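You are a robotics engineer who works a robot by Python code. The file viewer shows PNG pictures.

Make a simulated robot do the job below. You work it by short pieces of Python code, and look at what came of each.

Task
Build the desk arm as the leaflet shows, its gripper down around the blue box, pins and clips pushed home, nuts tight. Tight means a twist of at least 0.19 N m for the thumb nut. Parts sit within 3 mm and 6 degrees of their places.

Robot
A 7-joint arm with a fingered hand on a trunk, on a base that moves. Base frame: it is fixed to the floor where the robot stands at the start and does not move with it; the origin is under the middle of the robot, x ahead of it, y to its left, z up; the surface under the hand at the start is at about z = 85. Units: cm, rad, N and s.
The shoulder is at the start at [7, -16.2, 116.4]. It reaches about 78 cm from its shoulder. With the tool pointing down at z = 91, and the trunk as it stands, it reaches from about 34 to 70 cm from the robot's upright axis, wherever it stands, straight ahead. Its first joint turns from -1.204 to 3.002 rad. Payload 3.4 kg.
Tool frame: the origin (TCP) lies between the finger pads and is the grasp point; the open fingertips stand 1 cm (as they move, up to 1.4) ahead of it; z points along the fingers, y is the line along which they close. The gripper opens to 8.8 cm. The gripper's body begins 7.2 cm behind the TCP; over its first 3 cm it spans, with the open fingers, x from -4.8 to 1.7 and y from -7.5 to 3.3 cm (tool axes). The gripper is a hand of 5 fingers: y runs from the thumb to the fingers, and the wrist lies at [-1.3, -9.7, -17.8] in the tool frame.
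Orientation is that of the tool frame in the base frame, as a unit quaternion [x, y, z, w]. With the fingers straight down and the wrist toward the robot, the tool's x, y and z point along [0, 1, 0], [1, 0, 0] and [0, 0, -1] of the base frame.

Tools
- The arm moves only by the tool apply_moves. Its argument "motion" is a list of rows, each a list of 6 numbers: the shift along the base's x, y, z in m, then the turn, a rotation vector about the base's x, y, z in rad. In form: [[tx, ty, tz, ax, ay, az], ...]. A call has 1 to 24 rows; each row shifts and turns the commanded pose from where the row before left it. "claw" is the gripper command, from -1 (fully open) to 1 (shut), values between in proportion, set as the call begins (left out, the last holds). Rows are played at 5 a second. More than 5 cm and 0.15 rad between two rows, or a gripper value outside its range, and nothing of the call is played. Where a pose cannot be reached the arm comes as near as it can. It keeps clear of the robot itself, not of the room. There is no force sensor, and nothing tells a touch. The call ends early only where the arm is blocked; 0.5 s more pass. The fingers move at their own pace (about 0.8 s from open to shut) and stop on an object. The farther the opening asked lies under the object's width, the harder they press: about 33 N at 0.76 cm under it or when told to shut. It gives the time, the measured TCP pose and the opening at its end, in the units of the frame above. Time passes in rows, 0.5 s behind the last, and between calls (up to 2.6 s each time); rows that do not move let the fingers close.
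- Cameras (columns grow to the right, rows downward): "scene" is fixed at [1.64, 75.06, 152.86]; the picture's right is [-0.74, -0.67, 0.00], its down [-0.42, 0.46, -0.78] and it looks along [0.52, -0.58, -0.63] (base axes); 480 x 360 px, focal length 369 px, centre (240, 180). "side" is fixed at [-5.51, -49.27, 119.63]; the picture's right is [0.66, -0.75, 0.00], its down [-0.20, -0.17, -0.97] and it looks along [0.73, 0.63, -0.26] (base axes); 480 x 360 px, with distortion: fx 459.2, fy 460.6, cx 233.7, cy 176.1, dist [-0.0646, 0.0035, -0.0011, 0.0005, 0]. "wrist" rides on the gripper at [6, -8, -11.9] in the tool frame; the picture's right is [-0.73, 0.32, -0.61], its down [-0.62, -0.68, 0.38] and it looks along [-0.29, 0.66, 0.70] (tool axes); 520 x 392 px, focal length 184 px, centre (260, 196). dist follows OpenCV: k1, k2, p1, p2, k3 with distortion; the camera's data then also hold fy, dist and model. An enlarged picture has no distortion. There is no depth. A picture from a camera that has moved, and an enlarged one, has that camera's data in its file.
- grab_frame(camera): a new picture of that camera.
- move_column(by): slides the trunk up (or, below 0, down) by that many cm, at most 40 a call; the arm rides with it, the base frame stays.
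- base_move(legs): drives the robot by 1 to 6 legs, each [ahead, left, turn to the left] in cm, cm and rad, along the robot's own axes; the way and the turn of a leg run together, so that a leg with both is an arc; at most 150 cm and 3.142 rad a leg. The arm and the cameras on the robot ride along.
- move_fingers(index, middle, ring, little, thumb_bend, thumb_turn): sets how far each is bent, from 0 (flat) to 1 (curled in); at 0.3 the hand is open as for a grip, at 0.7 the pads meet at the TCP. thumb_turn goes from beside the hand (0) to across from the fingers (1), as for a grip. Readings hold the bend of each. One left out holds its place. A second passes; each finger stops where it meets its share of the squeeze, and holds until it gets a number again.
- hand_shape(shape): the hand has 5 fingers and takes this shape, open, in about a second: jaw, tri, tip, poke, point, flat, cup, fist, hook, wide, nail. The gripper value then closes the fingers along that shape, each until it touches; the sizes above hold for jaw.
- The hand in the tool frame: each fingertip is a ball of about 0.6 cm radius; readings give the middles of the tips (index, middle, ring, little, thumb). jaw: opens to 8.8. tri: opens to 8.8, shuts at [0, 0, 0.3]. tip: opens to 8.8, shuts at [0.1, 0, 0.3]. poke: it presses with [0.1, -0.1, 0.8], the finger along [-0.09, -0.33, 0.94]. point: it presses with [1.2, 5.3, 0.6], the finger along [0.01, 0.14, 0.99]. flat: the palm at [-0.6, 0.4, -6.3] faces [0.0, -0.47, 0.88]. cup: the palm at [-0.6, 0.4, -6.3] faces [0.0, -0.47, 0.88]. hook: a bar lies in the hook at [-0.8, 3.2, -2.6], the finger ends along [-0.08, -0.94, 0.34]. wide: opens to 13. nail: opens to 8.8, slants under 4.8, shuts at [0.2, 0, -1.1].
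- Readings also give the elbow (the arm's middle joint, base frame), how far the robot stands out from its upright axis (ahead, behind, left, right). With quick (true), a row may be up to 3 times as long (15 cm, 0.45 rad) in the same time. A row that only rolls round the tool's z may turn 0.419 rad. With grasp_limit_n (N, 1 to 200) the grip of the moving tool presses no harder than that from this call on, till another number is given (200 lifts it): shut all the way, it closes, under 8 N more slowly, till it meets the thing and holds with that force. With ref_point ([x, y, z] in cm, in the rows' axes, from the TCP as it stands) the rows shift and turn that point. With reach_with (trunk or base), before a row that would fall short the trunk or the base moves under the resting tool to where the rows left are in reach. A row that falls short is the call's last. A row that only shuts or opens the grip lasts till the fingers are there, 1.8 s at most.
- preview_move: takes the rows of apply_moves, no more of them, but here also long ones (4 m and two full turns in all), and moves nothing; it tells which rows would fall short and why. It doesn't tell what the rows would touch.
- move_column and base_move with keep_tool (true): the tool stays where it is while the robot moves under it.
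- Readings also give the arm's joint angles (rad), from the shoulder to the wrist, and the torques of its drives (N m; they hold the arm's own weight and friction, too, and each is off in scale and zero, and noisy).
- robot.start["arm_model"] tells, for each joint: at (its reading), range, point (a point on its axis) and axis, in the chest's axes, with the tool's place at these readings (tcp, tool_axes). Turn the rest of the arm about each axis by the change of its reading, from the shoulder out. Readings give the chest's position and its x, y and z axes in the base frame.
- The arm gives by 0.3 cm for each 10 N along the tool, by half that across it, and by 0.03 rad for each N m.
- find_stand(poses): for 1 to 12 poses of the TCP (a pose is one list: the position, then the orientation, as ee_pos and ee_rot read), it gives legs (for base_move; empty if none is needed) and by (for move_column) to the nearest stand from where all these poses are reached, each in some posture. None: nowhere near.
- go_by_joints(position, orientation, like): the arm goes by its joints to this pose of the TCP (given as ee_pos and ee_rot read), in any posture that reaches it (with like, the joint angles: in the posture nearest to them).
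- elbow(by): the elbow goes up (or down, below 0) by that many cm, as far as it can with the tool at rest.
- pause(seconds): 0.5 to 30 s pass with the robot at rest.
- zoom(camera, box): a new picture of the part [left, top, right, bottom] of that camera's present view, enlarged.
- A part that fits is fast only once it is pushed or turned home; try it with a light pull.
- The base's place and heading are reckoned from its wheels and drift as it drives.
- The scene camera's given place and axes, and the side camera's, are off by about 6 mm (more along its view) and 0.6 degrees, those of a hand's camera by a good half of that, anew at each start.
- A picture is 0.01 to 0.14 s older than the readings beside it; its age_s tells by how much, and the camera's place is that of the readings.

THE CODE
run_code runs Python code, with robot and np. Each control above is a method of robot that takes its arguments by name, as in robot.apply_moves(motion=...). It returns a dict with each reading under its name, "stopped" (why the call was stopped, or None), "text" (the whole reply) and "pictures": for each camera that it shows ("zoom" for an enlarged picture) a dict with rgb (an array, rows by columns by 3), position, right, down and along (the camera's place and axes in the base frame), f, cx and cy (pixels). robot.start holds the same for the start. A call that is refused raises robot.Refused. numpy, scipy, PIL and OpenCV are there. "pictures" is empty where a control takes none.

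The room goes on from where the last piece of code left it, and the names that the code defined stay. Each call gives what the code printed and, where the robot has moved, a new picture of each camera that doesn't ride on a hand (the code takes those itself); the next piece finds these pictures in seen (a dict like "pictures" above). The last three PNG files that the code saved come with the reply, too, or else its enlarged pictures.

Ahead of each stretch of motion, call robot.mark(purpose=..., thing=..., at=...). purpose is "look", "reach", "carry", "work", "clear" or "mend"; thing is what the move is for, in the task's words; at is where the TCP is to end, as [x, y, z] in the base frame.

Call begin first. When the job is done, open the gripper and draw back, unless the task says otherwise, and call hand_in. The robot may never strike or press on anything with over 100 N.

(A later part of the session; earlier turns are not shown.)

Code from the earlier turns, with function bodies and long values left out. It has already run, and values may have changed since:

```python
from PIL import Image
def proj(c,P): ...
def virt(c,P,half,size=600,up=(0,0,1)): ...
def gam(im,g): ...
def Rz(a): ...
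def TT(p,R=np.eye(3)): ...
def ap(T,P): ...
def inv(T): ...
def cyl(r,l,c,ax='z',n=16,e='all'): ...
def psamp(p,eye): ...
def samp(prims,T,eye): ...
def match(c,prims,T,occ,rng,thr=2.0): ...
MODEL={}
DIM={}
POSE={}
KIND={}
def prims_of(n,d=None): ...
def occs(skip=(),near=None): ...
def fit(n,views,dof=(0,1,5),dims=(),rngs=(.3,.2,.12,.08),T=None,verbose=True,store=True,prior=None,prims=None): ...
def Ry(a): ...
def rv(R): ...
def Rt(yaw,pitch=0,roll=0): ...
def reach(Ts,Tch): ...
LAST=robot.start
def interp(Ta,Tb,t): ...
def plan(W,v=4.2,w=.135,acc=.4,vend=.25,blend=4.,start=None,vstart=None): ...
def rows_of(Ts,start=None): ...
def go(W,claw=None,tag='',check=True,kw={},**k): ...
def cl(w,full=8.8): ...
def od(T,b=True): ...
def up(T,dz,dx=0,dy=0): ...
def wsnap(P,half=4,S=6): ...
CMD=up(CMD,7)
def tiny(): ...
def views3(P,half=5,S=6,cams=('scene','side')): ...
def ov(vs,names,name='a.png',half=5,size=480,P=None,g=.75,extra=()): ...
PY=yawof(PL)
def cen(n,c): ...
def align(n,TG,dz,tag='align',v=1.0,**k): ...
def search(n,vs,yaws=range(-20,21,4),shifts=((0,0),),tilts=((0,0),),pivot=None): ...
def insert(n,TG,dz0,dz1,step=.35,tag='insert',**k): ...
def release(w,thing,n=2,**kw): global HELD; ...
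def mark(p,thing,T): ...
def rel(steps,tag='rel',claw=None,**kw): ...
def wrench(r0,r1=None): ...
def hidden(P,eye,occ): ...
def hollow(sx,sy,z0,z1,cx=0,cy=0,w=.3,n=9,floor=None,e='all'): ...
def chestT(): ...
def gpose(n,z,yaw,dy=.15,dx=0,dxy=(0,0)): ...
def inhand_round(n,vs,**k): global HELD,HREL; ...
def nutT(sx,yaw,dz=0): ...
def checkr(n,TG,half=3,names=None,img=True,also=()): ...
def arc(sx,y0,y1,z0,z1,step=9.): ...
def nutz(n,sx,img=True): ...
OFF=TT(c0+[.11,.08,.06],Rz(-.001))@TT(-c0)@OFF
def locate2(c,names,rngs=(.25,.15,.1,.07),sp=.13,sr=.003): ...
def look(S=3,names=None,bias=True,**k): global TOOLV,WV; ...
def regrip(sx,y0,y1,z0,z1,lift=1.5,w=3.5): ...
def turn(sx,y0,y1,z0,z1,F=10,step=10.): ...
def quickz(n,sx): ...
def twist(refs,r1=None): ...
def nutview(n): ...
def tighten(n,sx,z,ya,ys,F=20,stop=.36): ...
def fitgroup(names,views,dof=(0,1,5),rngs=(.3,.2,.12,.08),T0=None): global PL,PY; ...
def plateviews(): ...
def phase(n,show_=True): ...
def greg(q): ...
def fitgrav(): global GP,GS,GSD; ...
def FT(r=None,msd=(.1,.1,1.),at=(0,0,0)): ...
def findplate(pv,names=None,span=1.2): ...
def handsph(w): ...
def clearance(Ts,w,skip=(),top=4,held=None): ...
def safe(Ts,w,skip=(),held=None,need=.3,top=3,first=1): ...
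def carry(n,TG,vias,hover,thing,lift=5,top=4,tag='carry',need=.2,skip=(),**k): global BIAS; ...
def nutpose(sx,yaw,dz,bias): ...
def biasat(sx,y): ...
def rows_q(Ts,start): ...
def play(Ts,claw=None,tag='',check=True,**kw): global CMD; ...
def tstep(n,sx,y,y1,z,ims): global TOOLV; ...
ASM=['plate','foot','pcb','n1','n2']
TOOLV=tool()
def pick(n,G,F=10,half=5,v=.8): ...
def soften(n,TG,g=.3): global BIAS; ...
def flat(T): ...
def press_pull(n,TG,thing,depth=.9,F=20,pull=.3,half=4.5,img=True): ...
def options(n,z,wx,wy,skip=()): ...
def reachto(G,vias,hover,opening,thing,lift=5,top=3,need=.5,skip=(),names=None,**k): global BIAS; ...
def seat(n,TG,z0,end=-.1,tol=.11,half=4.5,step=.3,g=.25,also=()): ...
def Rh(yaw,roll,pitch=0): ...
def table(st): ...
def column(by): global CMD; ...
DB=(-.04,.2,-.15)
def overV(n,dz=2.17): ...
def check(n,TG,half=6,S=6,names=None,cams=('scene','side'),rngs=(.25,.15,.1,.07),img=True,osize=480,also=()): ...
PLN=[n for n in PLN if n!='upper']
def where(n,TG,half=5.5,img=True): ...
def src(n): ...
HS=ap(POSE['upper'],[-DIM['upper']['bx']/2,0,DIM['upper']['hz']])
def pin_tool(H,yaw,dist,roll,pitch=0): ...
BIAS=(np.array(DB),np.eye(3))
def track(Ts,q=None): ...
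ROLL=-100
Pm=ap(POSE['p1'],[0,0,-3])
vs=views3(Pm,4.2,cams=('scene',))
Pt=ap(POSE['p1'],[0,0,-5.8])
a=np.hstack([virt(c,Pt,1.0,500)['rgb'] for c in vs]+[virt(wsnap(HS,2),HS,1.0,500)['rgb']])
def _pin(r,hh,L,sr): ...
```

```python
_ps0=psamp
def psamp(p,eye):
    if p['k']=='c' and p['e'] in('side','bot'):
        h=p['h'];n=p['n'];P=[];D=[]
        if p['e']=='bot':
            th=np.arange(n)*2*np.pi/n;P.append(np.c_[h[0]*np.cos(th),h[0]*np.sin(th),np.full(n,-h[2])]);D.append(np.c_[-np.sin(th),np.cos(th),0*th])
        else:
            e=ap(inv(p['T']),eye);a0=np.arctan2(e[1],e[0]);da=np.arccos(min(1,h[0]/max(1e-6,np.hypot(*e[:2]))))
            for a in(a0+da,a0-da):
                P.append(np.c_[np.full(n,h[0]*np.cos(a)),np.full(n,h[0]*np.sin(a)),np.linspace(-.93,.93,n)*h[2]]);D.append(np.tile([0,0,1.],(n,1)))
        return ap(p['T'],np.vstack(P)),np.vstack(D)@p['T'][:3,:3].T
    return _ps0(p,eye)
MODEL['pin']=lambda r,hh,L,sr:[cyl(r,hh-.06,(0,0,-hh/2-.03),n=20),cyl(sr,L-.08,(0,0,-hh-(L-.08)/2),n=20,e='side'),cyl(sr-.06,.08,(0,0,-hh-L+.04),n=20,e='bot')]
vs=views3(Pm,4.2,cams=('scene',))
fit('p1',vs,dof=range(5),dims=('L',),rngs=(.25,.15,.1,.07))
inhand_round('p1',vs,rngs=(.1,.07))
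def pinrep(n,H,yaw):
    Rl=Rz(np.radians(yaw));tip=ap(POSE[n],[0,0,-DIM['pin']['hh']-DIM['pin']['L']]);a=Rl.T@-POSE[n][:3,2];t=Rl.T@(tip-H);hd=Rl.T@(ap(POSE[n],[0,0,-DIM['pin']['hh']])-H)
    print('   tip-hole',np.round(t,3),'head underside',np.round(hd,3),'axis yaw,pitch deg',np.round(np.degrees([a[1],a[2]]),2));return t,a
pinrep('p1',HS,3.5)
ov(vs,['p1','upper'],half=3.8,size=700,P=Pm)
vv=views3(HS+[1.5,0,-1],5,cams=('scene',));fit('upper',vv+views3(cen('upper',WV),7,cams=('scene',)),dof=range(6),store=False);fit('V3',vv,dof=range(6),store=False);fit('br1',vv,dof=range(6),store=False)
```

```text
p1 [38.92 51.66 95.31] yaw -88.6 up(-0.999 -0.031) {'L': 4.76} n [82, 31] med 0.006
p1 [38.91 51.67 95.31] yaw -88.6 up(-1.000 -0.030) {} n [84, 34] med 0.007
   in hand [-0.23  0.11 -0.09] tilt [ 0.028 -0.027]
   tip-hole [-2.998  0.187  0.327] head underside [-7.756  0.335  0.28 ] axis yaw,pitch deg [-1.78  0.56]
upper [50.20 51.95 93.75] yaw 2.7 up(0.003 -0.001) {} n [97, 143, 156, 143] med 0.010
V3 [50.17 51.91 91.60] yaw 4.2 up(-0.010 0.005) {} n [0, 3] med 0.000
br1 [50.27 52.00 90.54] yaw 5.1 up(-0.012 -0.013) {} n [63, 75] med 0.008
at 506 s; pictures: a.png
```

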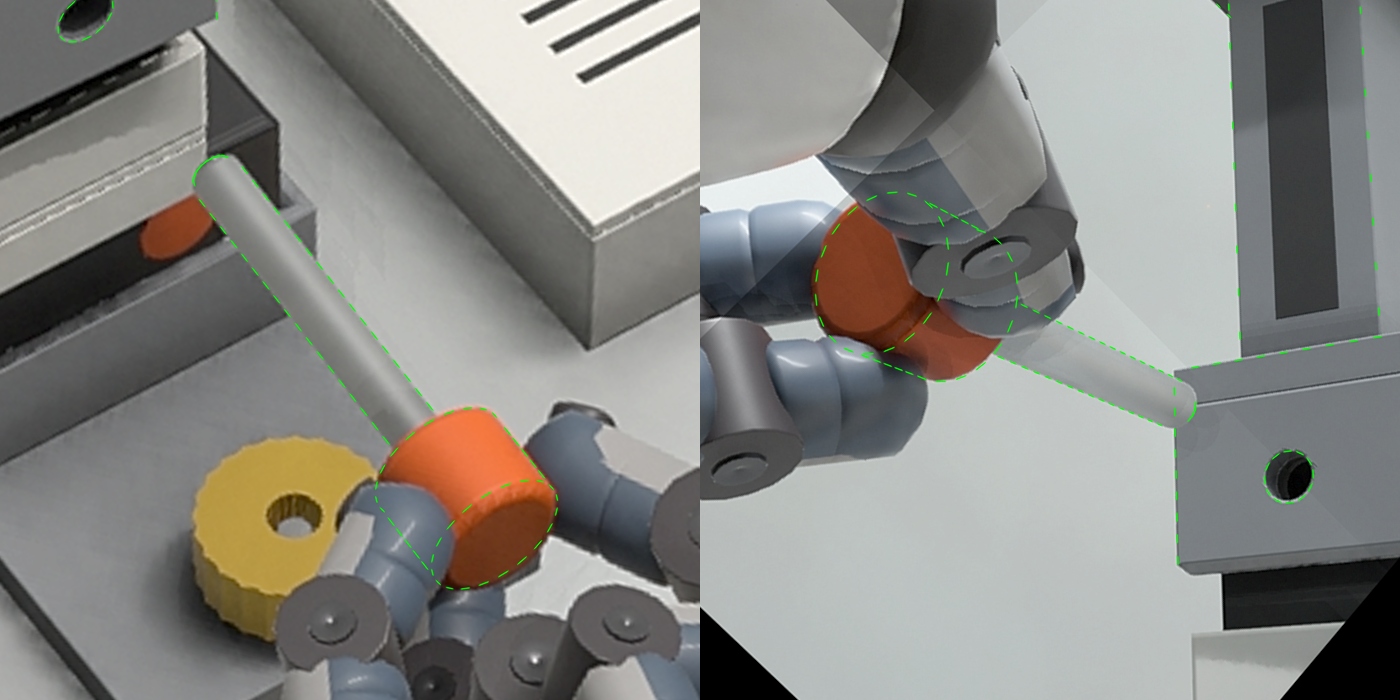

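```python
DIM['pin']['L']=4.78
def holeof(n,dy=0,dz=0):
    d=DIM[KIND[n]];return ap(POSE[n],[-d['bx']/2,dy,d['hz']+dz])
def pincheck(n,H,yaw,cams=('scene',),half=3.6,img=True,link='upper',rngs=(.25,.15,.1,.07),size=600,names=None):
    look(names=names or PLN);Pm=ap(POSE[n],[0,0,-3.2]);vs=views3(Pm,max(half,4.2),cams=cams);inhand_round(n,vs,rngs=rngs);t,a=pinrep(n,H,yaw);print('  ',FT(),[LAST['fingertips'][i] for i in(0,1,4)])
    ov(vs,[n,link],half=half,size=size,P=Pm) if img else tiny();return vs,t,a
HS=holeof('upper');HY=3.3
BIAS=(BIAS[0]*.7+np.array(DB)*.3*[1,1,0],BIAS[1])
go([od(pin_tool(HS,HY,4.78+.6,ROLL))],tag='align',v=.7,w=.03,acc=.5,vend=.4)
vs,t,a=pincheck('p1',HS,HY)
```

```text
align[5] t=507.9 pos [40.98 52.12 94.85] ypr [ 95.6 -10.  -91.5] w 0.84 
   err [-0.07  0.22 -0.08] [ 0.004 -0.002 -0.   ] elbow [ 31.  17. 104.] q [ 0.34  0.1  -1.36  1.46 -1.18 -1.14 -0.05]
locate: n 612 med 0.021 d [0.03 0.05 0.04] [0.001 0.001 0.001]
tool [41.43 51.34 94.75] [ 94.92  -9.9  -91.5 ] bias [-0.04  0.28 -0.04] [ 0.005 -0.001  0.   ]
p1 [41.29 51.48 94.98] yaw -87.0 up(-0.999 -0.049) {} n [83, 32] med 0.012
   in hand [-0.25  0.11 -0.12] tilt [ 0.037 -0.024]
   tip-hole [-0.606 -0.031 -0.012] head underside [-5.386  0.008 -0.054] axis yaw,pitch deg [-0.46  0.5 ]
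   F [-1.   4.2 -3.4] M [ 0.27  0.26 -0.94] [[0.83, 0.59, 0.33], [-0.76, 1.13, 0.24], [0.05, -0.98, 0.18]]
at 508 s; pictures: scene, side, a.png
```

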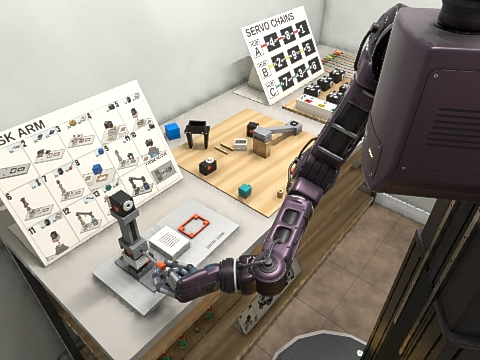

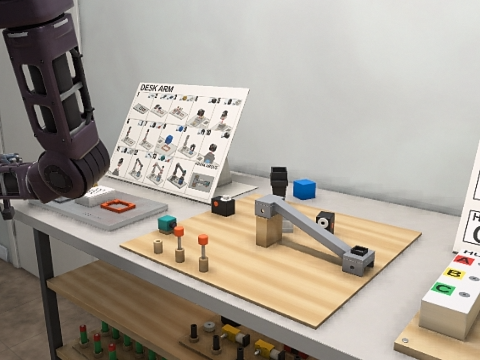

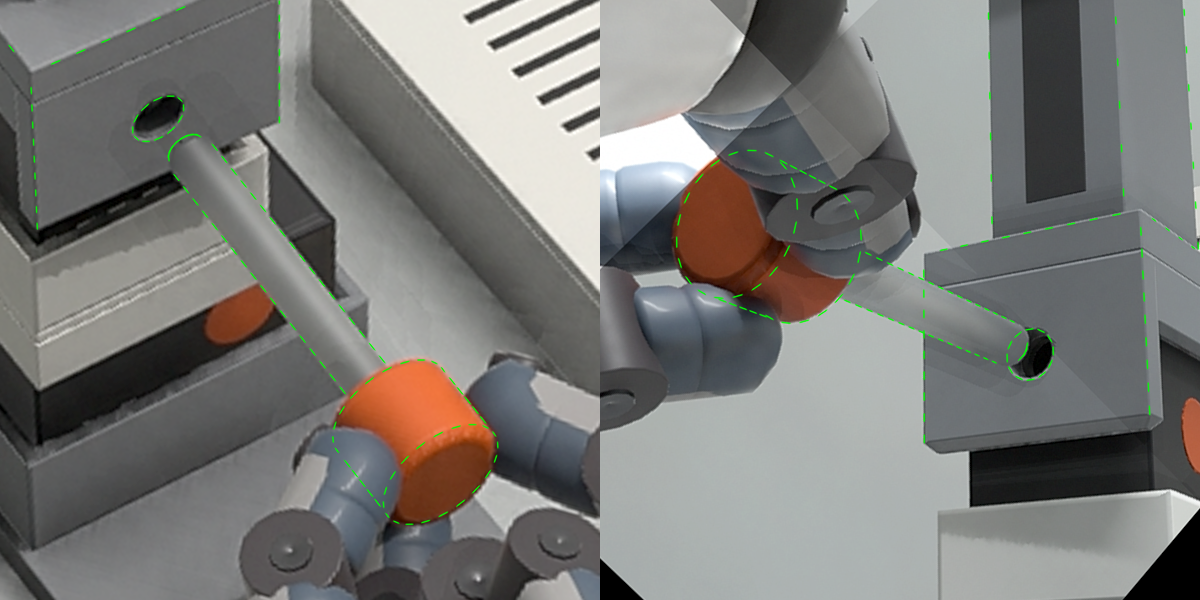

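```python
def feed(d,yaw,step=.25,dy=0,dz=0,tag='feed',**kw):
    k=max(1,int(np.ceil(abs(d)/step-1e-6)));Rr=Rz(np.radians(yaw-PY))
    return rel([tuple(Rr@np.array([d/k,dy*(i==0),dz*(i==0)])) for i in range(k)],tag=tag,**kw)
def towerchk(ns=('upper',),cams=('scene',),store=False):
    for n in ns:
        T=fit(n,views3(cen(n,WV),7 if n in('upper','grip') else 4.5,cams=cams),dof=range(6),store=False,verbose=False);d=inv(POSE[n])@T
        print('  ',n,'moved',np.round(d[:3,3],3),'deg',np.round(np.degrees(rv(d[:3,:3])),2))
        if store: POSE[n]=T
PLB=['plate','foot','n1','n2','cover','board']
mark('work','shoulder pin',pin_tool(HS,HY,0,ROLL))
feed(1.0,HY,.25)
vs,t,a=pincheck('p1',HS,HY);towerchk()
```

```text
feed[4] t=509.2 pos [42.04 52.24 94.8 ] ypr [ 95.6 -10.  -91.5] w 0.90 
   err [-0.01  0.27 -0.13] [ 0.004 -0.002 -0.   ] elbow [ 32.  16. 104.] q [ 0.35  0.12 -1.35  1.46 -1.18 -1.12 -0.05]
locate: n 594 med 0.020 d [ 0.01 -0.02  0.1 ] [0.001 0.    0.001]
tool [42.47 51.38 94.76] [ 94.94  -9.92 -91.53] bias [-0.    0.26 -0.03] [ 0.005 -0.002  0.001]
p1 [42.30 51.51 94.97] yaw -86.9 up(-0.998 -0.056) {} n [71, 29] med 0.008
   in hand [-0.24  0.1  -0.15] tilt [ 0.033 -0.013]
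   tip-hole [ 0.399 -0.021  0.043] head underside [-4.38  -0.012 -0.047] axis yaw,pitch deg [-0.11  1.09]
   F [-0.1  5.6 -3.8] M [ 0.24  0.23 -1.05] [[0.75, 0.6, 0.29], [-0.67, 1.11, 0.25], [-0.02, -1.13, 0.27]]
   upper moved [-0.006  0.001  0.011] deg [-0.11  0.16  0.16]
at 509 s; pictures: scene, side, a.png
```

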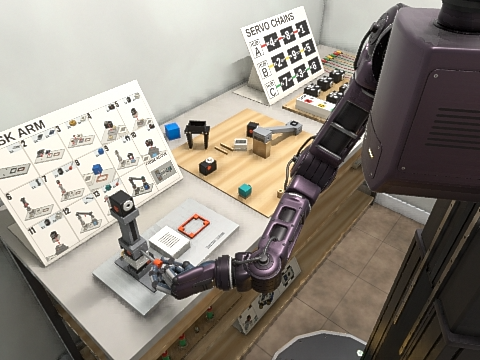

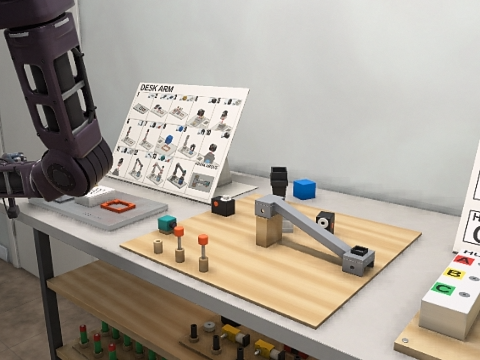

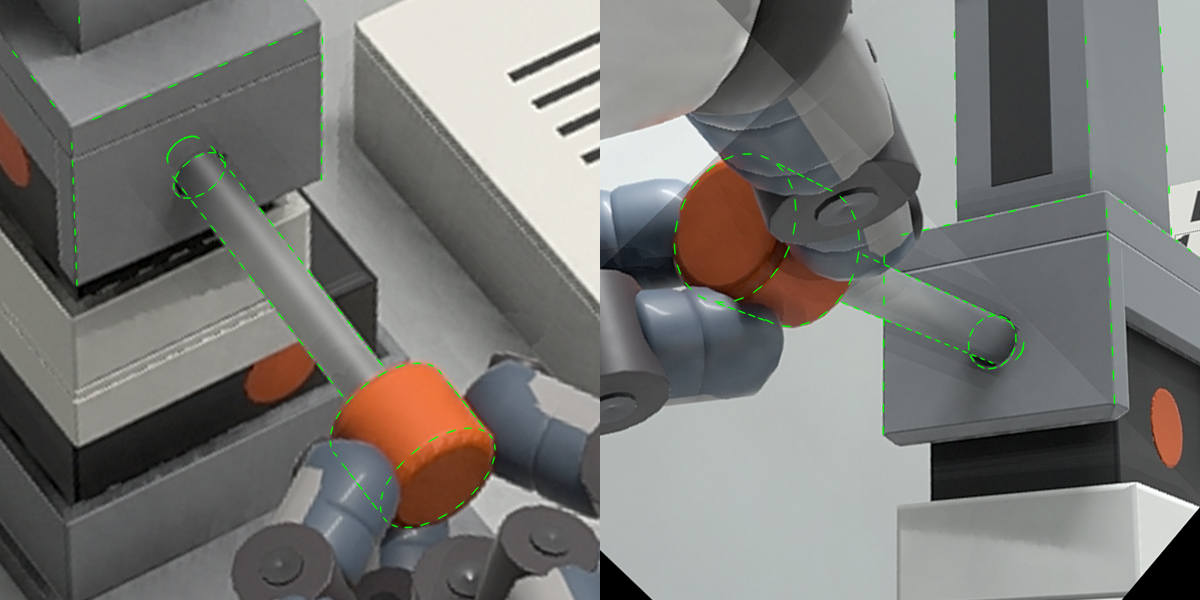

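```python
feed(1.0,HY,.25,dz=.03)
vs,t,a=pincheck('p1',HS,HY,names=PLB+['HB','br1']);towerchk()
```

```text
feed[4] t=510.2 pos [42.93 52.2  94.79] ypr [ 95.6 -10.  -91.5] w 0.89 
   err [-0.12  0.16 -0.17] [ 0.004 -0.002 -0.   ] elbow [ 32.  16. 103.] q [ 0.36  0.12 -1.34  1.45 -1.16 -1.1  -0.04]
locate: n 409 med 0.017 d [0.09 0.09 0.11] [-0.     0.     0.001]
tool [43.44 51.44 94.76] [ 94.91 -10.   -91.52] bias [-0.03  0.25 -0.06] [ 0.004 -0.002  0.   ]
p1 [43.28 51.55 95.00] yaw -86.9 up(-0.998 -0.056) {} n [63, 20] med 0.010
   in hand [-0.26  0.08 -0.15] tilt [ 0.032 -0.018]
   tip-hole [ 1.376 -0.037  0.034] head underside [-3.403 -0.03  -0.031] axis yaw,pitch deg [-0.09  0.78]
   F [-0.8  4.2 -3.6] M [ 0.26  0.27 -0.9 ] [[0.75, 0.6, 0.29], [-0.67, 1.11, 0.25], [-0.02, -1.13, 0.27]]
   upper moved [-0.017  0.001  0.02 ] deg [-0.14  0.03  0.52]
at 510 s; pictures: scene, side, a.png
```

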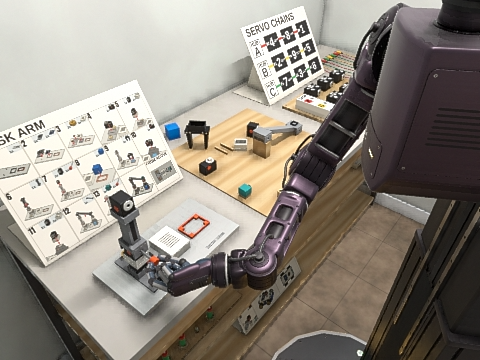

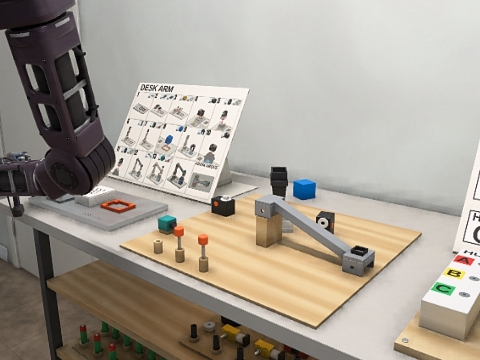

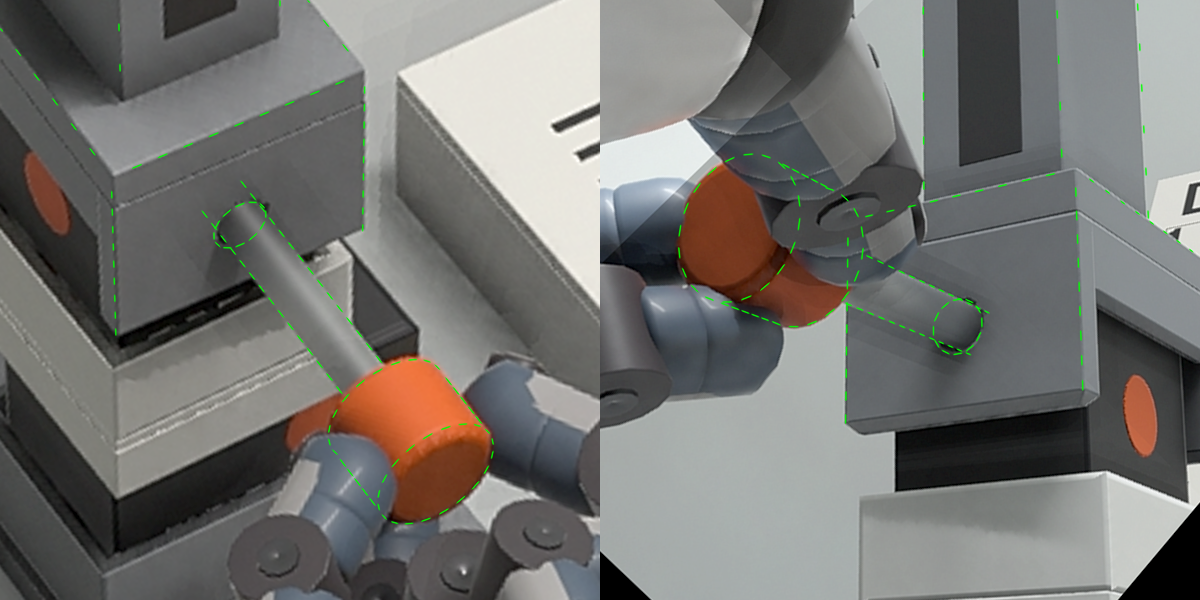

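```python
feed(2.55,HY,.32)
vs,t,a=pincheck('p1',HS,HY,names=PLB+['HB','br1']);towerchk()
```

```text
feed[8] t=512.3 pos [45.45 52.33 94.71] ypr [ 95.6 -10.  -91.5] w 0.91 
   err [-0.14  0.11 -0.25] [ 0.004 -0.002 -0.   ] elbow [ 33.  16. 104.] q [ 0.4   0.14 -1.31  1.43 -1.14 -1.05 -0.02]
locate: n 383 med 0.019 d [0.13 0.11 0.18] [0.002 0.003 0.001]
tool [46.   51.56 94.75] [ 94.95  -9.85 -91.41] bias [-0.02  0.23 -0.07] [0.006 0.001 0.   ]
p1 [45.85 51.67 95.00] yaw -86.4 up(-0.998 -0.056) {} n [37, 4] med 0.010
   in hand [-0.28  0.07 -0.13] tilt [ 0.024 -0.063]
   tip-hole [ 3.95  -0.065 -0.239] head underside [-0.827 -0.058 -0.078] axis yaw,pitch deg [-0.09 -1.92]
   F [-0.3  4.5 -4.1] M [ 0.28  0.26 -0.88] [[0.73, 0.68, 0.3], [-0.67, 1.11, 0.25], [-0.02, -1.13, 0.27]]
   upper moved [ 0.022 -0.006 -0.014] deg [-0.05  0.13  0.46]
at 512 s; pictures: scene, side, a.png
```

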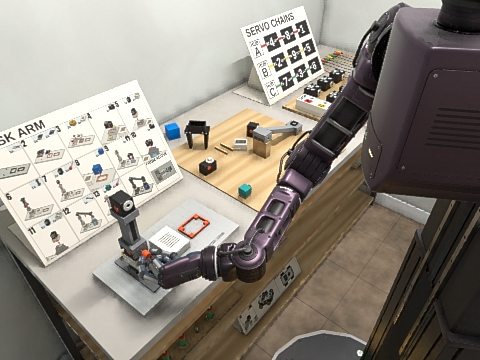

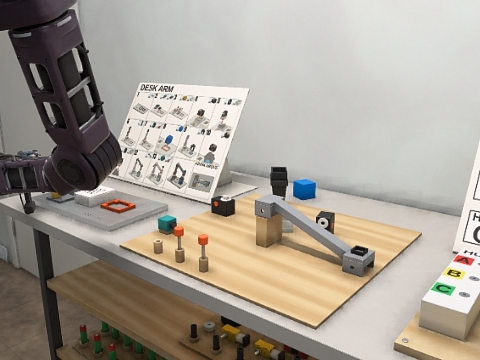

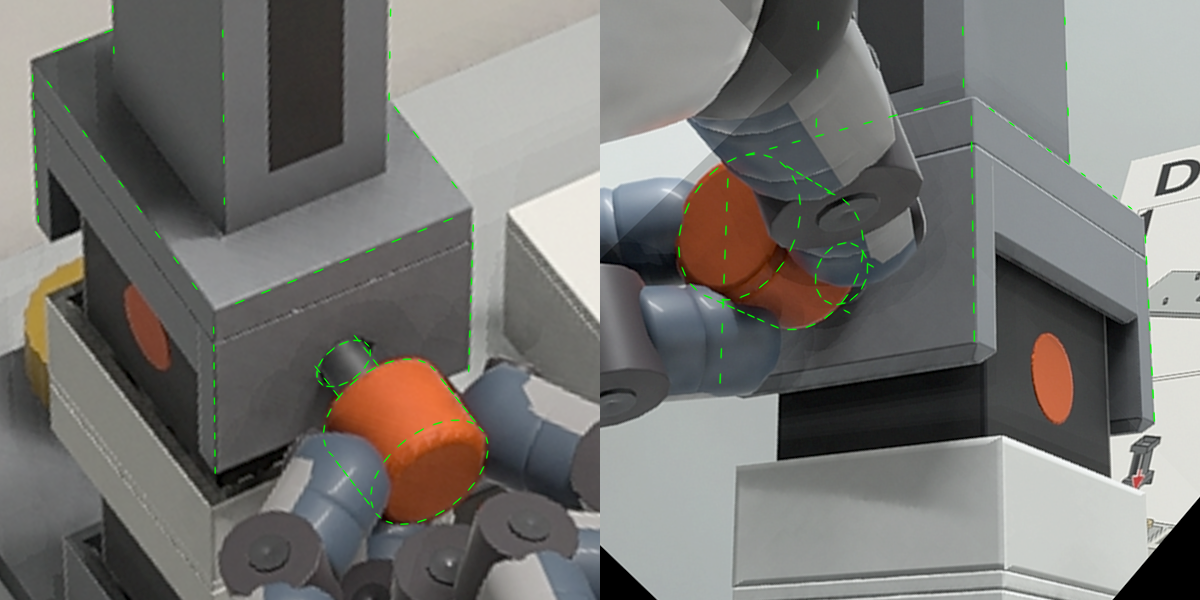

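```python
feed(.6,HY,.2,dz=.03)
def pinchk2(n,link,H,yaw,cams=('scene',),names=None,half=3.4,img=True,ns=None):
    look(names=names or PLB+['HB','br1'],bias=False);Pm=ap(POSE[n],[0,0,-2]);vs=views3(Pm,4.2,cams=cams)
    T=fit(n,vs,dof=(0,1,2),rngs=(.25,.15,.1,.07),verbose=False);pinrep(n,H,yaw);print('   in hand',np.round((inv(TOOLV)@T)[:3,3],2),FT(),[LAST['fingertips'][i] for i in(0,1,4)])
    towerchk(ns or (link,),cams);ov(vs,[n,link],half=half,size=520,P=Pm) if img else tiny()
pinchk2('p1','upper',HS,HY)
```

```text
feed[3] t=513.2 pos [46.31 52.36 94.78] ypr [ 95.6 -10.  -91.5] w 0.96 
   err [ 0.12  0.1  -0.21] [ 0.004 -0.002 -0.   ] elbow [ 34.  17. 104.] q [ 0.4   0.15 -1.31  1.42 -1.13 -1.04 -0.01]
locate: n 375 med 0.015 d [-0.12  0.16  0.21] [-0.  0. -0.]
tool [46.61 51.64 94.85] [ 94.87  -9.99 -91.53] 
   tip-hole [ 4.436  0.023 -0.027] head underside [-0.342  0.035  0.123] axis yaw,pitch deg [-0.15 -1.8 ]
   in hand [-0.38  0.12 -0.26] F [-0.5  4.6 -3.5] M [ 0.23  0.26 -0.95] [[0.79, 0.74, 0.24], [-0.74, 1.07, 0.17], [0.25, -1.0, 0.21]]
   upper moved [ 0.042  0.008 -0.003] deg [-0.1  -0.05  0.24]
at 513 s; pictures: scene, side, a.png
```

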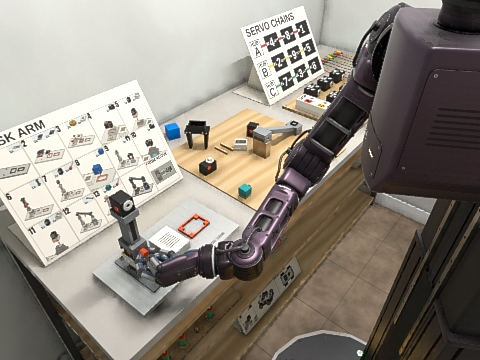

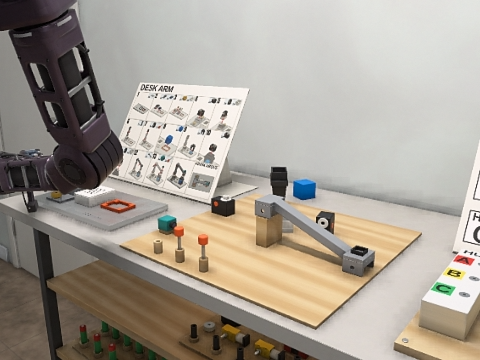

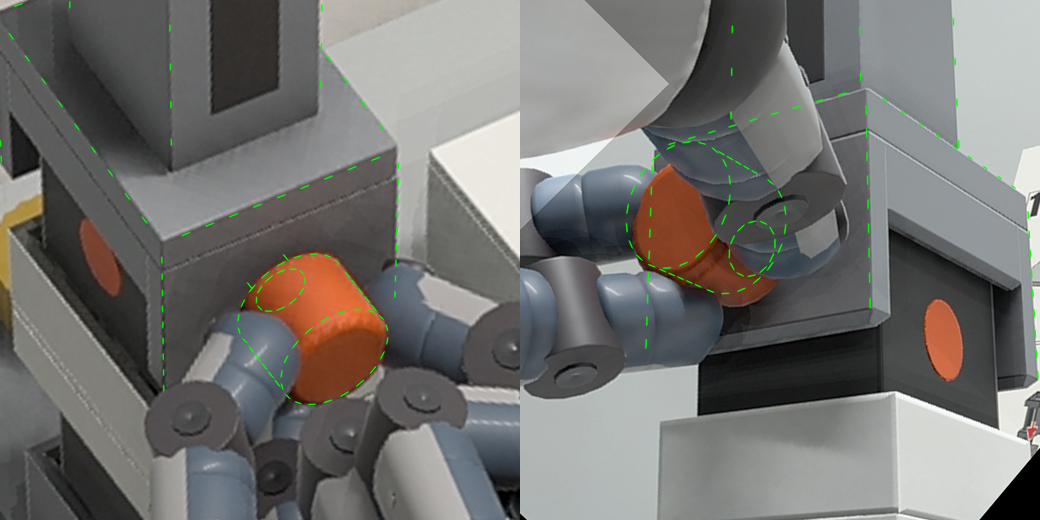

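```python
def holeT(link,end=0):
    d=DIM[KIND[link]];y=0;z=d['hz']
    if link=='fore': y,z=FH[end]
    return POSE[link]@TT([-d['bx']/2,y,z],Ry(-np.pi/2))
def pingap(n,link,end=0,cams=('scene',),g0=.2,img=True,half=2.2,T=None,wrist=True):
    Hf=holeT(link,end) if T is None else T;P=Hf[:3,3];vs=views3(P,3.5,cams=cams)
    if not wrist: vs=vs[:-1]
    pr=prims_of(n);oc=occs((n,));best=[]
    gs=np.arange(-.3,1.0,.02);out=[]
    for c in vs:
        c.pop('mask',None);sc=[]
        for g in gs:
            T=Hf@TT([0,0,DIM['pin']['hh']+g]);idx,uv,nn,k=match(c,pr[:1],T,oc,.08,thr=6)
            sc.append(np.exp(-.5*((((proj(c,samp(pr[:1],T,c['position'])[0][idx])-uv)*nn).sum(1)/k)/.025)**2).sum() if len(idx) else 0)
        out.append(np.array(sc));print('   view gap %.2f (score %.0f)'%(gs[np.argmax(sc)],max(sc)),end='')
    g=gs[np.argmax(sum(out))];print('  => gap %.2f'%g);POSE[n]=Hf@TT([0,0,DIM['pin']['hh']+g])
    ov(vs,[n,link],half=half,size=500,P=P) if img else tiny();return g
towerchk(store=True);g=pingap('p1','upper')
```

```text
upper moved [ 0.041  0.008 -0.003] deg [-0.1  -0.04  0.25]
   view gap 0.26 (score 14)   view gap 0.26 (score 14)  => gap 0.26
at 513 s; pictures: a.png
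```

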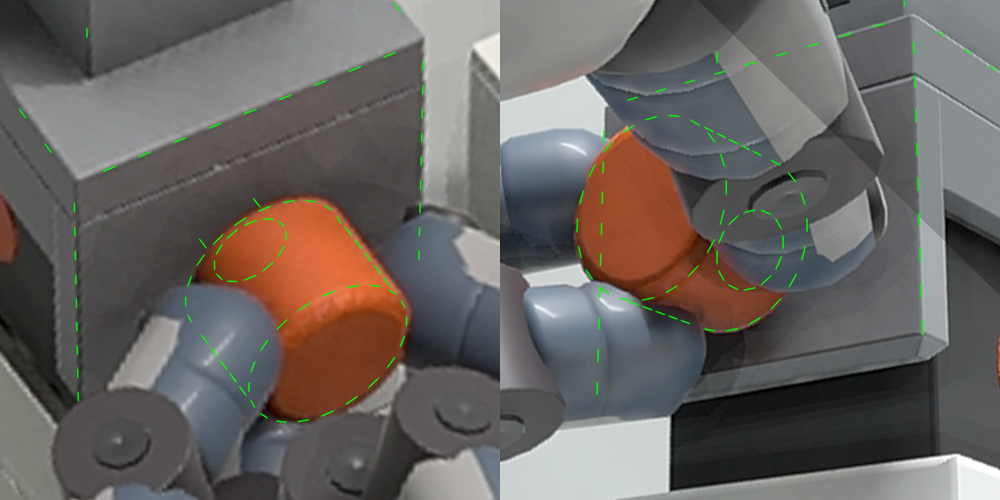

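```python
UP0=POSE['upper'].copy()
feed(.32,HY,.16)
def pinstate(n,link,end=0,names=None,cams=('scene',),img=True,ref=None):
    look(names=names or PLB,bias=False);towerchk((link,),cams,store=True)
    if ref is not None: d=inv(ref)@POSE[link];print('   since start',np.round(d[:3,3],3),np.round(np.degrees(rv(d[:3,:3])),2))
    g=pingap(n,link,end,cams,img=img);print('   in hand',np.round((inv(TOOLV)@POSE[n])[:3,3],2),FT(),[LAST['fingertips'][i] for i in(0,1,4)]);return g
g=pinstate('p1','upper',ref=UP0)
```

```text
feed[2] t=514.0 pos [46.34 52.53 94.87] ypr [ 95.6 -10.  -91.5] w 0.85 
   err [-0.17  0.25 -0.12] [ 0.004 -0.002 -0.   ] elbow [ 33.  17. 104.] q [ 0.41  0.15 -1.3   1.41 -1.13 -1.04 -0.01]
locate: n 260 med 0.009 d [0.13 0.05 0.09] [-0.001  0.    -0.   ]
tool [46.89 51.69 94.83] [ 94.86 -10.02 -91.54] 
   upper moved [0.077 0.02  0.032] deg [-0.23  0.23  0.25]
   since start [0.077 0.02  0.032] [-0.23  0.23  0.25]
   view gap 0.06 (score 21)   view gap 0.04 (score 15)  => gap 0.06
   in hand [-0.28  0.08 -0.14] F [-1.6  3.9 -3. ] M [ 0.22  0.26 -0.95] [[0.73, 0.72, 0.32], [-0.74, 1.07, 0.17], [0.07, -1.12, 0.2]]
at 514 s; pictures: scene, side, a.png
```

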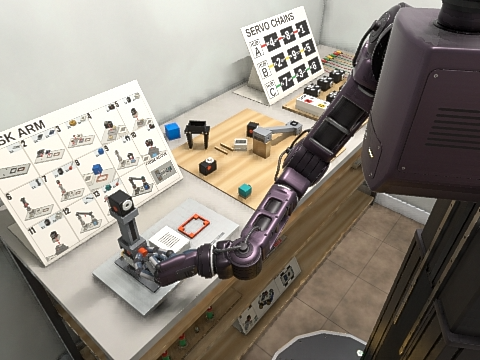

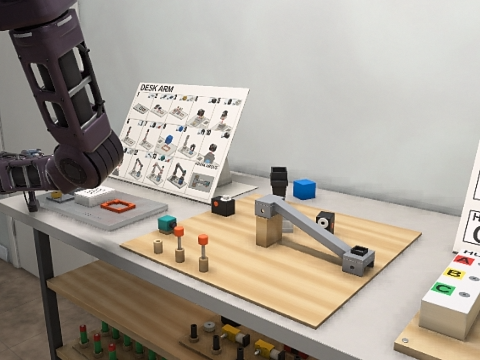

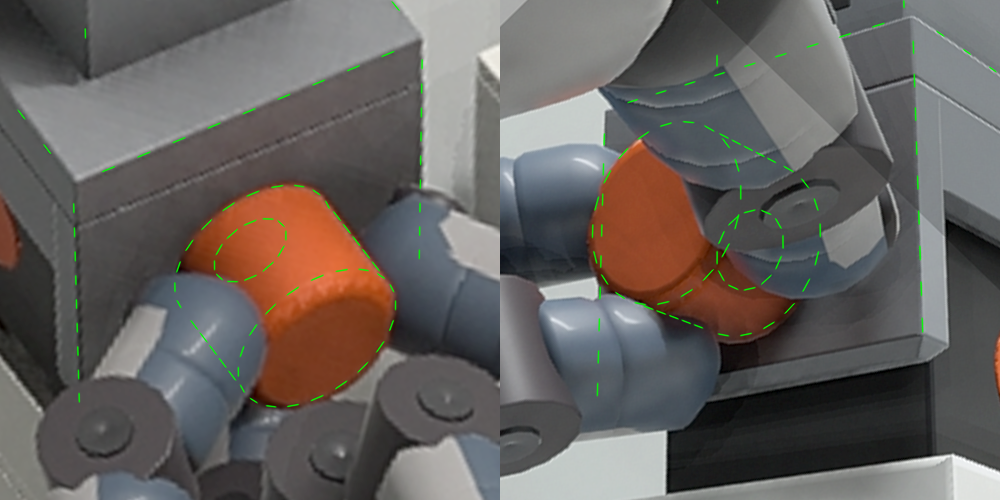

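```python
feed(.25,HY,.125)
g=pinstate('p1','upper',ref=UP0);towerchk(('br1','HB','foot'))
```

```text
feed[2] t=514.5 pos [46.59 52.46 94.89] ypr [ 95.6 -10.  -91.5] w 0.86 
   err [-0.17  0.16 -0.1 ] [ 0.004 -0.002 -0.   ] elbow [ 33.  17. 104.] q [ 0.41  0.15 -1.3   1.41 -1.13 -1.03 -0.01]
locate: n 246 med 0.010 d [0.07 0.14 0.1 ] [ 0.  0. -0.]
tool [47.09 51.71 94.86] [ 94.87  -9.97 -91.53] 
   upper moved [0.167 0.041 0.004] deg [-0.14  1.17  0.76]
   since start [0.244 0.061 0.036] [-0.36  1.4   1.01]
   view gap 0.08 (score 19)   view gap 0.02 (score 13)  => gap 0.08
   in hand [-0.32  0.06 -0.16] F [-2.4  3.3 -2. ] M [ 0.22  0.26 -0.93] [[0.73, 0.72, 0.32], [-0.74, 1.07, 0.17], [0.07, -1.12, 0.2]]
   br1 moved [0.142 0.007 0.005] deg [-0.5   1.45 -0.14]
   HB moved [0.015 0.045 0.007] deg [ 0.16  1.67 -0.04]
   foot moved [ 0.007 -0.006  0.025] deg [-0.11  0.03 -0.17]
at 515 s; pictures: scene, side, a.png
```

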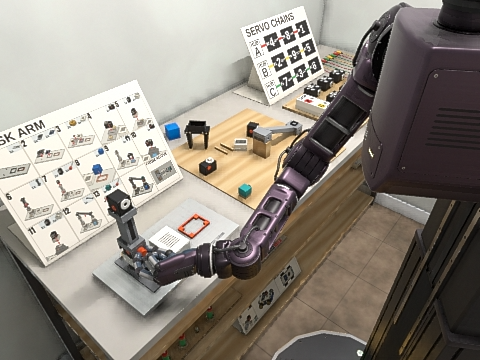

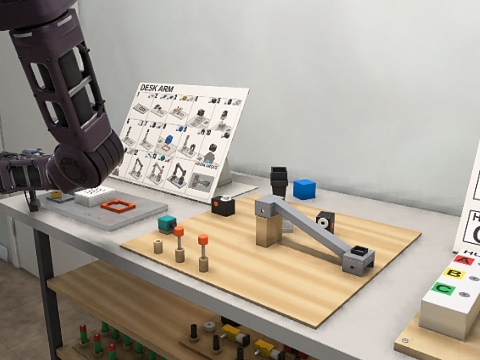

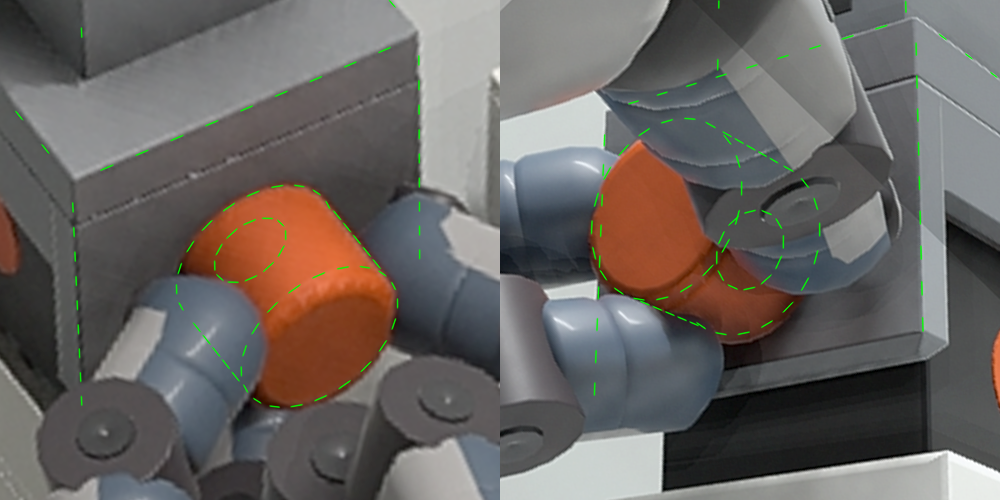

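```python
feed(-.62,HY,.21,tag='pull')
POSE['upper']=up(UP0,0,-.1)
g=pinstate('p1','upper',ref=UP0);towerchk(('br1','HB'))
```

```text
pull[3] t=515.6 pos [46.15 52.38 94.7 ] ypr [ 95.6 -10.  -91.5] w 0.79 
   err [ 0.01  0.12 -0.29] [ 0.004 -0.002 -0.   ] elbow [ 33.  16. 104.] q [ 0.4   0.15 -1.31  1.42 -1.14 -1.04 -0.01]
locate: n 222 med 0.015 d [0.01 0.11 0.14] [ 0.005 -0.002  0.   ]
tool [46.59 51.61 94.71] [ 94.86  -9.7  -91.69] 
   upper moved [ 0.182  0.006 -0.002] deg [ 0.04 -0.02  0.89]
   since start [ 0.082  0.011 -0.002] [ 0.04 -0.02  0.89]
   view gap 0.34 (score 14)   view gap 0.32 (score 13)  => gap 0.34
   in hand [-0.35  0.07 -0.11] F [ 0.5  6.  -4. ] M [ 0.23  0.26 -1.03] [[0.81, 0.73, 0.28], [-0.78, 1.14, 0.3], [0.08, -0.95, 0.13]]
   br1 moved [ 0.05   0.043 -0.141] deg [ 1.52 -0.27  0.22]
   HB moved [0.124 0.092 0.006] deg [ 1.34 -0.55 -0.47]
at 516 s; pictures: scene, side, a.png
```

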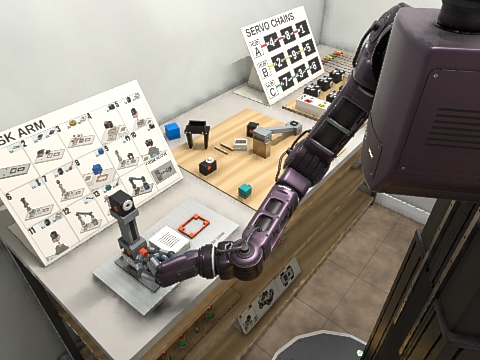

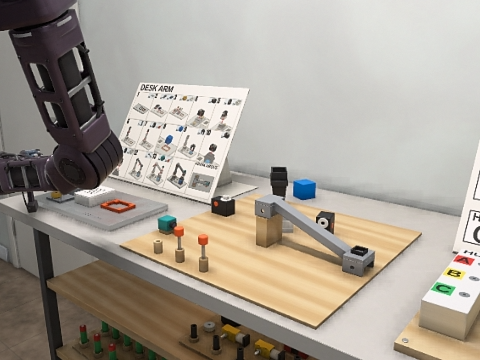

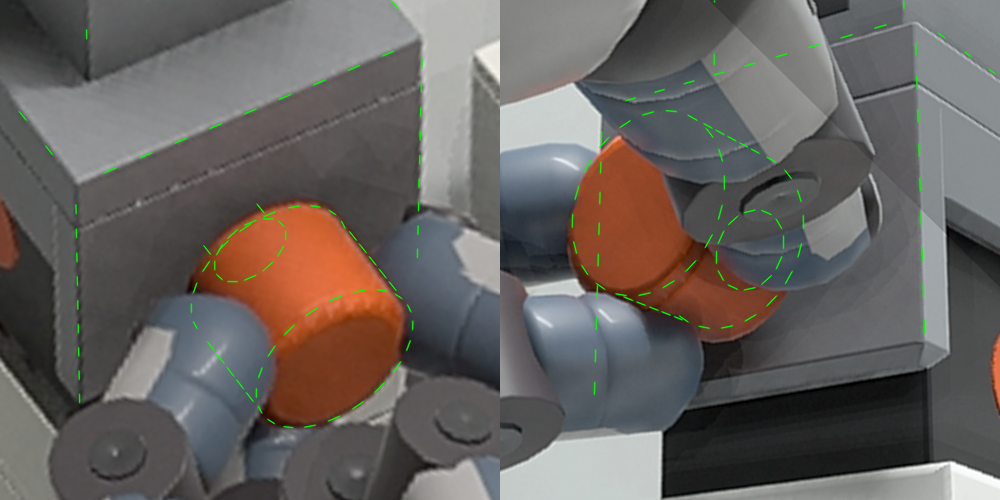

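```python
def pinchpose(link,roll,end=0,yaw=None,pitch=0):
    Hf=holeT(link,end);ax=-Hf[:3,2];yaw=np.degrees(np.arctan2(ax[1],ax[0])) if yaw is None else yaw
    R=Rt(yaw,pitch,roll);c=Hf[:3,3]+ax*(DIM[KIND[link]]['bx']-DIM['pin']['hh'])/2
    return TT(c+R@[0,.12,-.3],R)
def back(T,d): return T@TT([0,0,-d])
HELD=None
for roll in (35,45,55,65,75):
    G=pinchpose('upper',roll);Ts=[back(G,d) for d in (8,4,0)]
    print(roll,reach([od(T,False) for T in Ts],chestT()),clearance(Ts,7.6,('p1',),3))
G=pinchpose('upper',55)
for f,p in ((.35,[38,44,102]),(.5,[40,42,104]),(.6,[42,41,104])):
    mid=interp(TOOLV,G,f);mid[:3,3]=p
    W=[back(CMD,4.5),od(mid),od(back(G,8)),od(back(G,3.5))]
    Ts=plan(W,blend=5,vend=.12,acc=.25);c=clearance([OFF@T for T in Ts[2:]],7.6,(),2)
    t=robot.preview_move(motion=rows_of(Ts[::-1][::int(np.ceil(len(Ts)/24))][::-1]))['text'];k=track(Ts)
    print(f,len(Ts),c,t[:150].replace('\n',' '));print(np.round(k[::3],2))
tiny()
```

```text
35 [ True  True  True] [(0.98, 'upper', 2, [-0.7, 4.4, 0.3]), (1.51, 'V3', 2, [-0.7, 4.4, 0.3]), (1.89, 'br1', 2, [-0.7, 4.4, 0.3])]
45 [ True  True  True] [(0.98, 'upper', 2, [-0.7, 4.4, 0.3]), (1.51, 'V3', 2, [-0.7, 4.4, 0.3]), (1.83, 'br1', 2, [-0.7, 4.4, 0.3])]
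55 [ True  True  True] [(0.98, 'upper', 2, [-0.7, 4.4, 0.3]), (1.51, 'V3', 2, [-0.7, 4.4, 0.3]), (1.79, 'br1', 2, [-0.7, 4.4, 0.3])]
65 [ True  True  True] [(0.98, 'upper', 2, [-0.7, 4.4, 0.3]), (1.52, 'V3', 2, [-0.7, 4.4, 0.3]), (1.76, 'br1', 2, [-0.7, 4.4, 0.3])]
75 [ True  True  True] [(0.98, 'upper', 2, [-0.7, 4.4, 0.3]), (1.52, 'V3', 2, [-0.7, 4.4, 0.3]), (1.74, 'br1', 2, [-0.7, 4.4, 0.3])]
0.35 27 [(1.44, 'upper', 24, [0.7, 4.4, 0.3]), (2.49, 'V3', 24, [0.7, 4.4, 0.3])] every row is in reach fingertips at the last pose, as now bent (base frame): [[50.3, 50.5, 97.8], [50.7, 49.6, 96.5], [49.7, 44.1, 98.8], [49.6, 43.2,
[[ 0.38  0.16 -1.31  1.45 -1.14 -1.06 -0.03  0.  ]
 [ 0.27  0.16 -1.29  1.66 -1.13 -1.17  0.01  0.  ]
 [ 0.17  0.18 -1.2   1.92 -1.06 -1.25  0.14  0.  ]
 [ 0.1   0.19 -1.08  2.09 -0.95 -1.27  0.32  0.  ]
 [ 0.06  0.19 -0.93  2.18 -0.77 -1.24  0.53  0.  ]
 [ 0.03  0.19 -0.74  2.19 -0.55 -1.17  0.76  0.  ]
 [ 0.02  0.18 -0.56  2.15 -0.3  -1.07  0.96  0.  ]
 [ 0.02  0.17 -0.4   2.07 -0.05 -0.95  1.14  0.  ]
 [ 0.04  0.1  -0.34  1.9   0.05 -0.82  1.24  0.  ]]
0.5 27 [(1.44, 'upper', 24, [0.7, 4.4, 0.3]), (2.49, 'V3', 24, [0.7, 4.4, 0.3])] every row is in reach fingertips at the last pose, as now bent (base frame): [[50.3, 50.5, 97.8], [50.8, 49.6, 96.5], [49.7, 44.0, 98.8], [49.7, 43.1,
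[[ 0.38  0.16 -1.31  1.45 -1.14 -1.06 -0.03  0.  ]
 [ 0.28  0.16 -1.28  1.64 -1.13 -1.16  0.02  0.  ]
 [ 0.2   0.19 -1.17  1.89 -1.03 -1.22  0.16  0.  ]
 [ 0.11  0.21 -1.06  2.11 -0.91 -1.27  0.3   0.  ]
 [ 0.05  0.21 -0.91  2.25 -0.74 -1.27  0.49  0.  ]
 [ 0.01  0.21 -0.73  2.28 -0.53 -1.22  0.71  0.  ]
 [-0.    0.19 -0.54  2.22 -0.28 -1.1   0.93  0.  ]
 [ 0.    0.16 -0.38  2.09 -0.04 -0.96  1.12  0.  ]
 [ 0.04  0.08 -0.32  1.9   0.06 -0.82  1.21  0.  ]]
0.6 27 [(1.44, 'upper', 24, [0.7, 4.4, 0.3]), (2.49, 'V3', 24, [0.7, 4.4, 0.3])] every row is in reach fingertips at the last pose, as now bent (base frame): [[50.3, 50.5, 97.8], [50.7, 49.6, 96.5], [49.7, 44.1, 98.8], [49.6, 43.1,
[[ 0.38  0.16 -1.31  1.45 -1.14 -1.06 -0.03  0.  ]
 [ 0.29  0.16 -1.28  1.63 -1.13 -1.15  0.03  0.  ]
 [ 0.21  0.2  -1.16  1.85 -1.02 -1.19  0.19  0.  ]
 [ 0.13  0.22 -1.04  2.06 -0.89 -1.23  0.34  0.  ]
 [ 0.06  0.24 -0.89  2.23 -0.72 -1.25  0.51  0.  ]
 [ 0.01  0.24 -0.71  2.3  -0.5  -1.22  0.72  0.  ]
 [-0.01  0.21 -0.53  2.25 -0.27 -1.12  0.94  0.  ]
 [ 0.    0.17 -0.37  2.11 -0.03 -0.97  1.12  0.  ]
 [ 0.04  0.09 -0.33  1.9   0.06 -0.82  1.22  0.  ]]
at 516 s; pictures: scene, side, t.png
```

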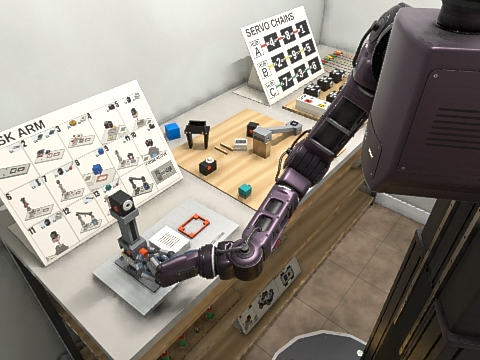

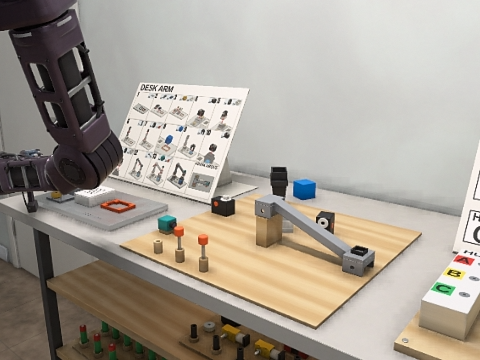

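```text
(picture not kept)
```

```python
release(2.6,'shoulder pin',n=1)
ASM.append('p1')
BIAS=(np.array(DB),np.eye(3))
G=pinchpose('upper',55);mid=interp(TOOLV,G,.45);mid[:3,3]=[39.5,42.5,103.5]
mark('reach','shoulder pin',G)
W=[back(CMD,4.5),od(mid),od(back(G,8)),od(back(G,3.6))]
Ts=plan(W,blend=5,vend=.15,acc=.35,w=.148);print(len(Ts));safe(Ts,7.8,(),need=.8,first=3)
play(Ts,claw=cl(7.8),tag='reach')
look(names=PLB+['HB','br1','upper']);towerchk(('upper',),('scene','side'),store=True);g=pingap('p1','upper',cams=('scene','side'),half=4)
G=pinchpose('upper',55);print('to go (tool axes)',np.round((inv(TOOLV)@G)[:3,3],2),FT(),LAST['fingertips'])
```

```text
open[1] t=516.9 pos [46.17 52.38 94.72] ypr [ 95.6 -10.  -91.5] w 2.61 
   tips [[0.68, 1.91, 0.37], [-0.8, 1.92, 0.24], [0.0, -2.0, 0.3]]
24
   clear [(1.63, 'upper', 20, [0.7, 4.5, 0.3]), (2.68, 'V3', 20, [0.7, 4.5, 0.3]), (2.69, 'p1', 20, [0.0, -4.5, 0.2])]
reach[24] t=522.2 pos [49.71 49.68 97.41] ypr [ 4.4 -0.1 55.1] w 7.84 
   err [ 0.01  0.19 -0.15] [ 0.002  0.002 -0.001] elbow [ 30.  10. 103.] q [ 0.14  0.22 -0.53  1.82 -0.06 -0.78  1.53]
locate: n 370 med 0.011 d [ 0.11  0.14 -0.02] [ 0.001  0.003 -0.003]
tool [50.21 48.89 97.25] [ 3.47 -0.25 55.19] bias [ 0.12  0.33 -0.17] [ 0.003  0.004 -0.004]
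   upper moved [-0.009 -0.005 -0.   ] deg [-0.03  0.05  0.06]
   view gap 0.34 (score 24)   view gap 0.40 (score 7)   view gap 0.32 (score 20)  => gap 0.38
to go (tool axes) [-0.07 -0.17  3.48] F [ 1.2  0.4 -2.1] M [-0.34 -0.15  0.1 ] [[0.78, 4.51, 0.43], [-0.82, 4.48, 0.28], [-2.08, -0.6, -4.57], [-2.96, -0.73, -5.16], [0.02, -4.45, 0.33]]
at 522 s; pictures: scene, side, a.png
```

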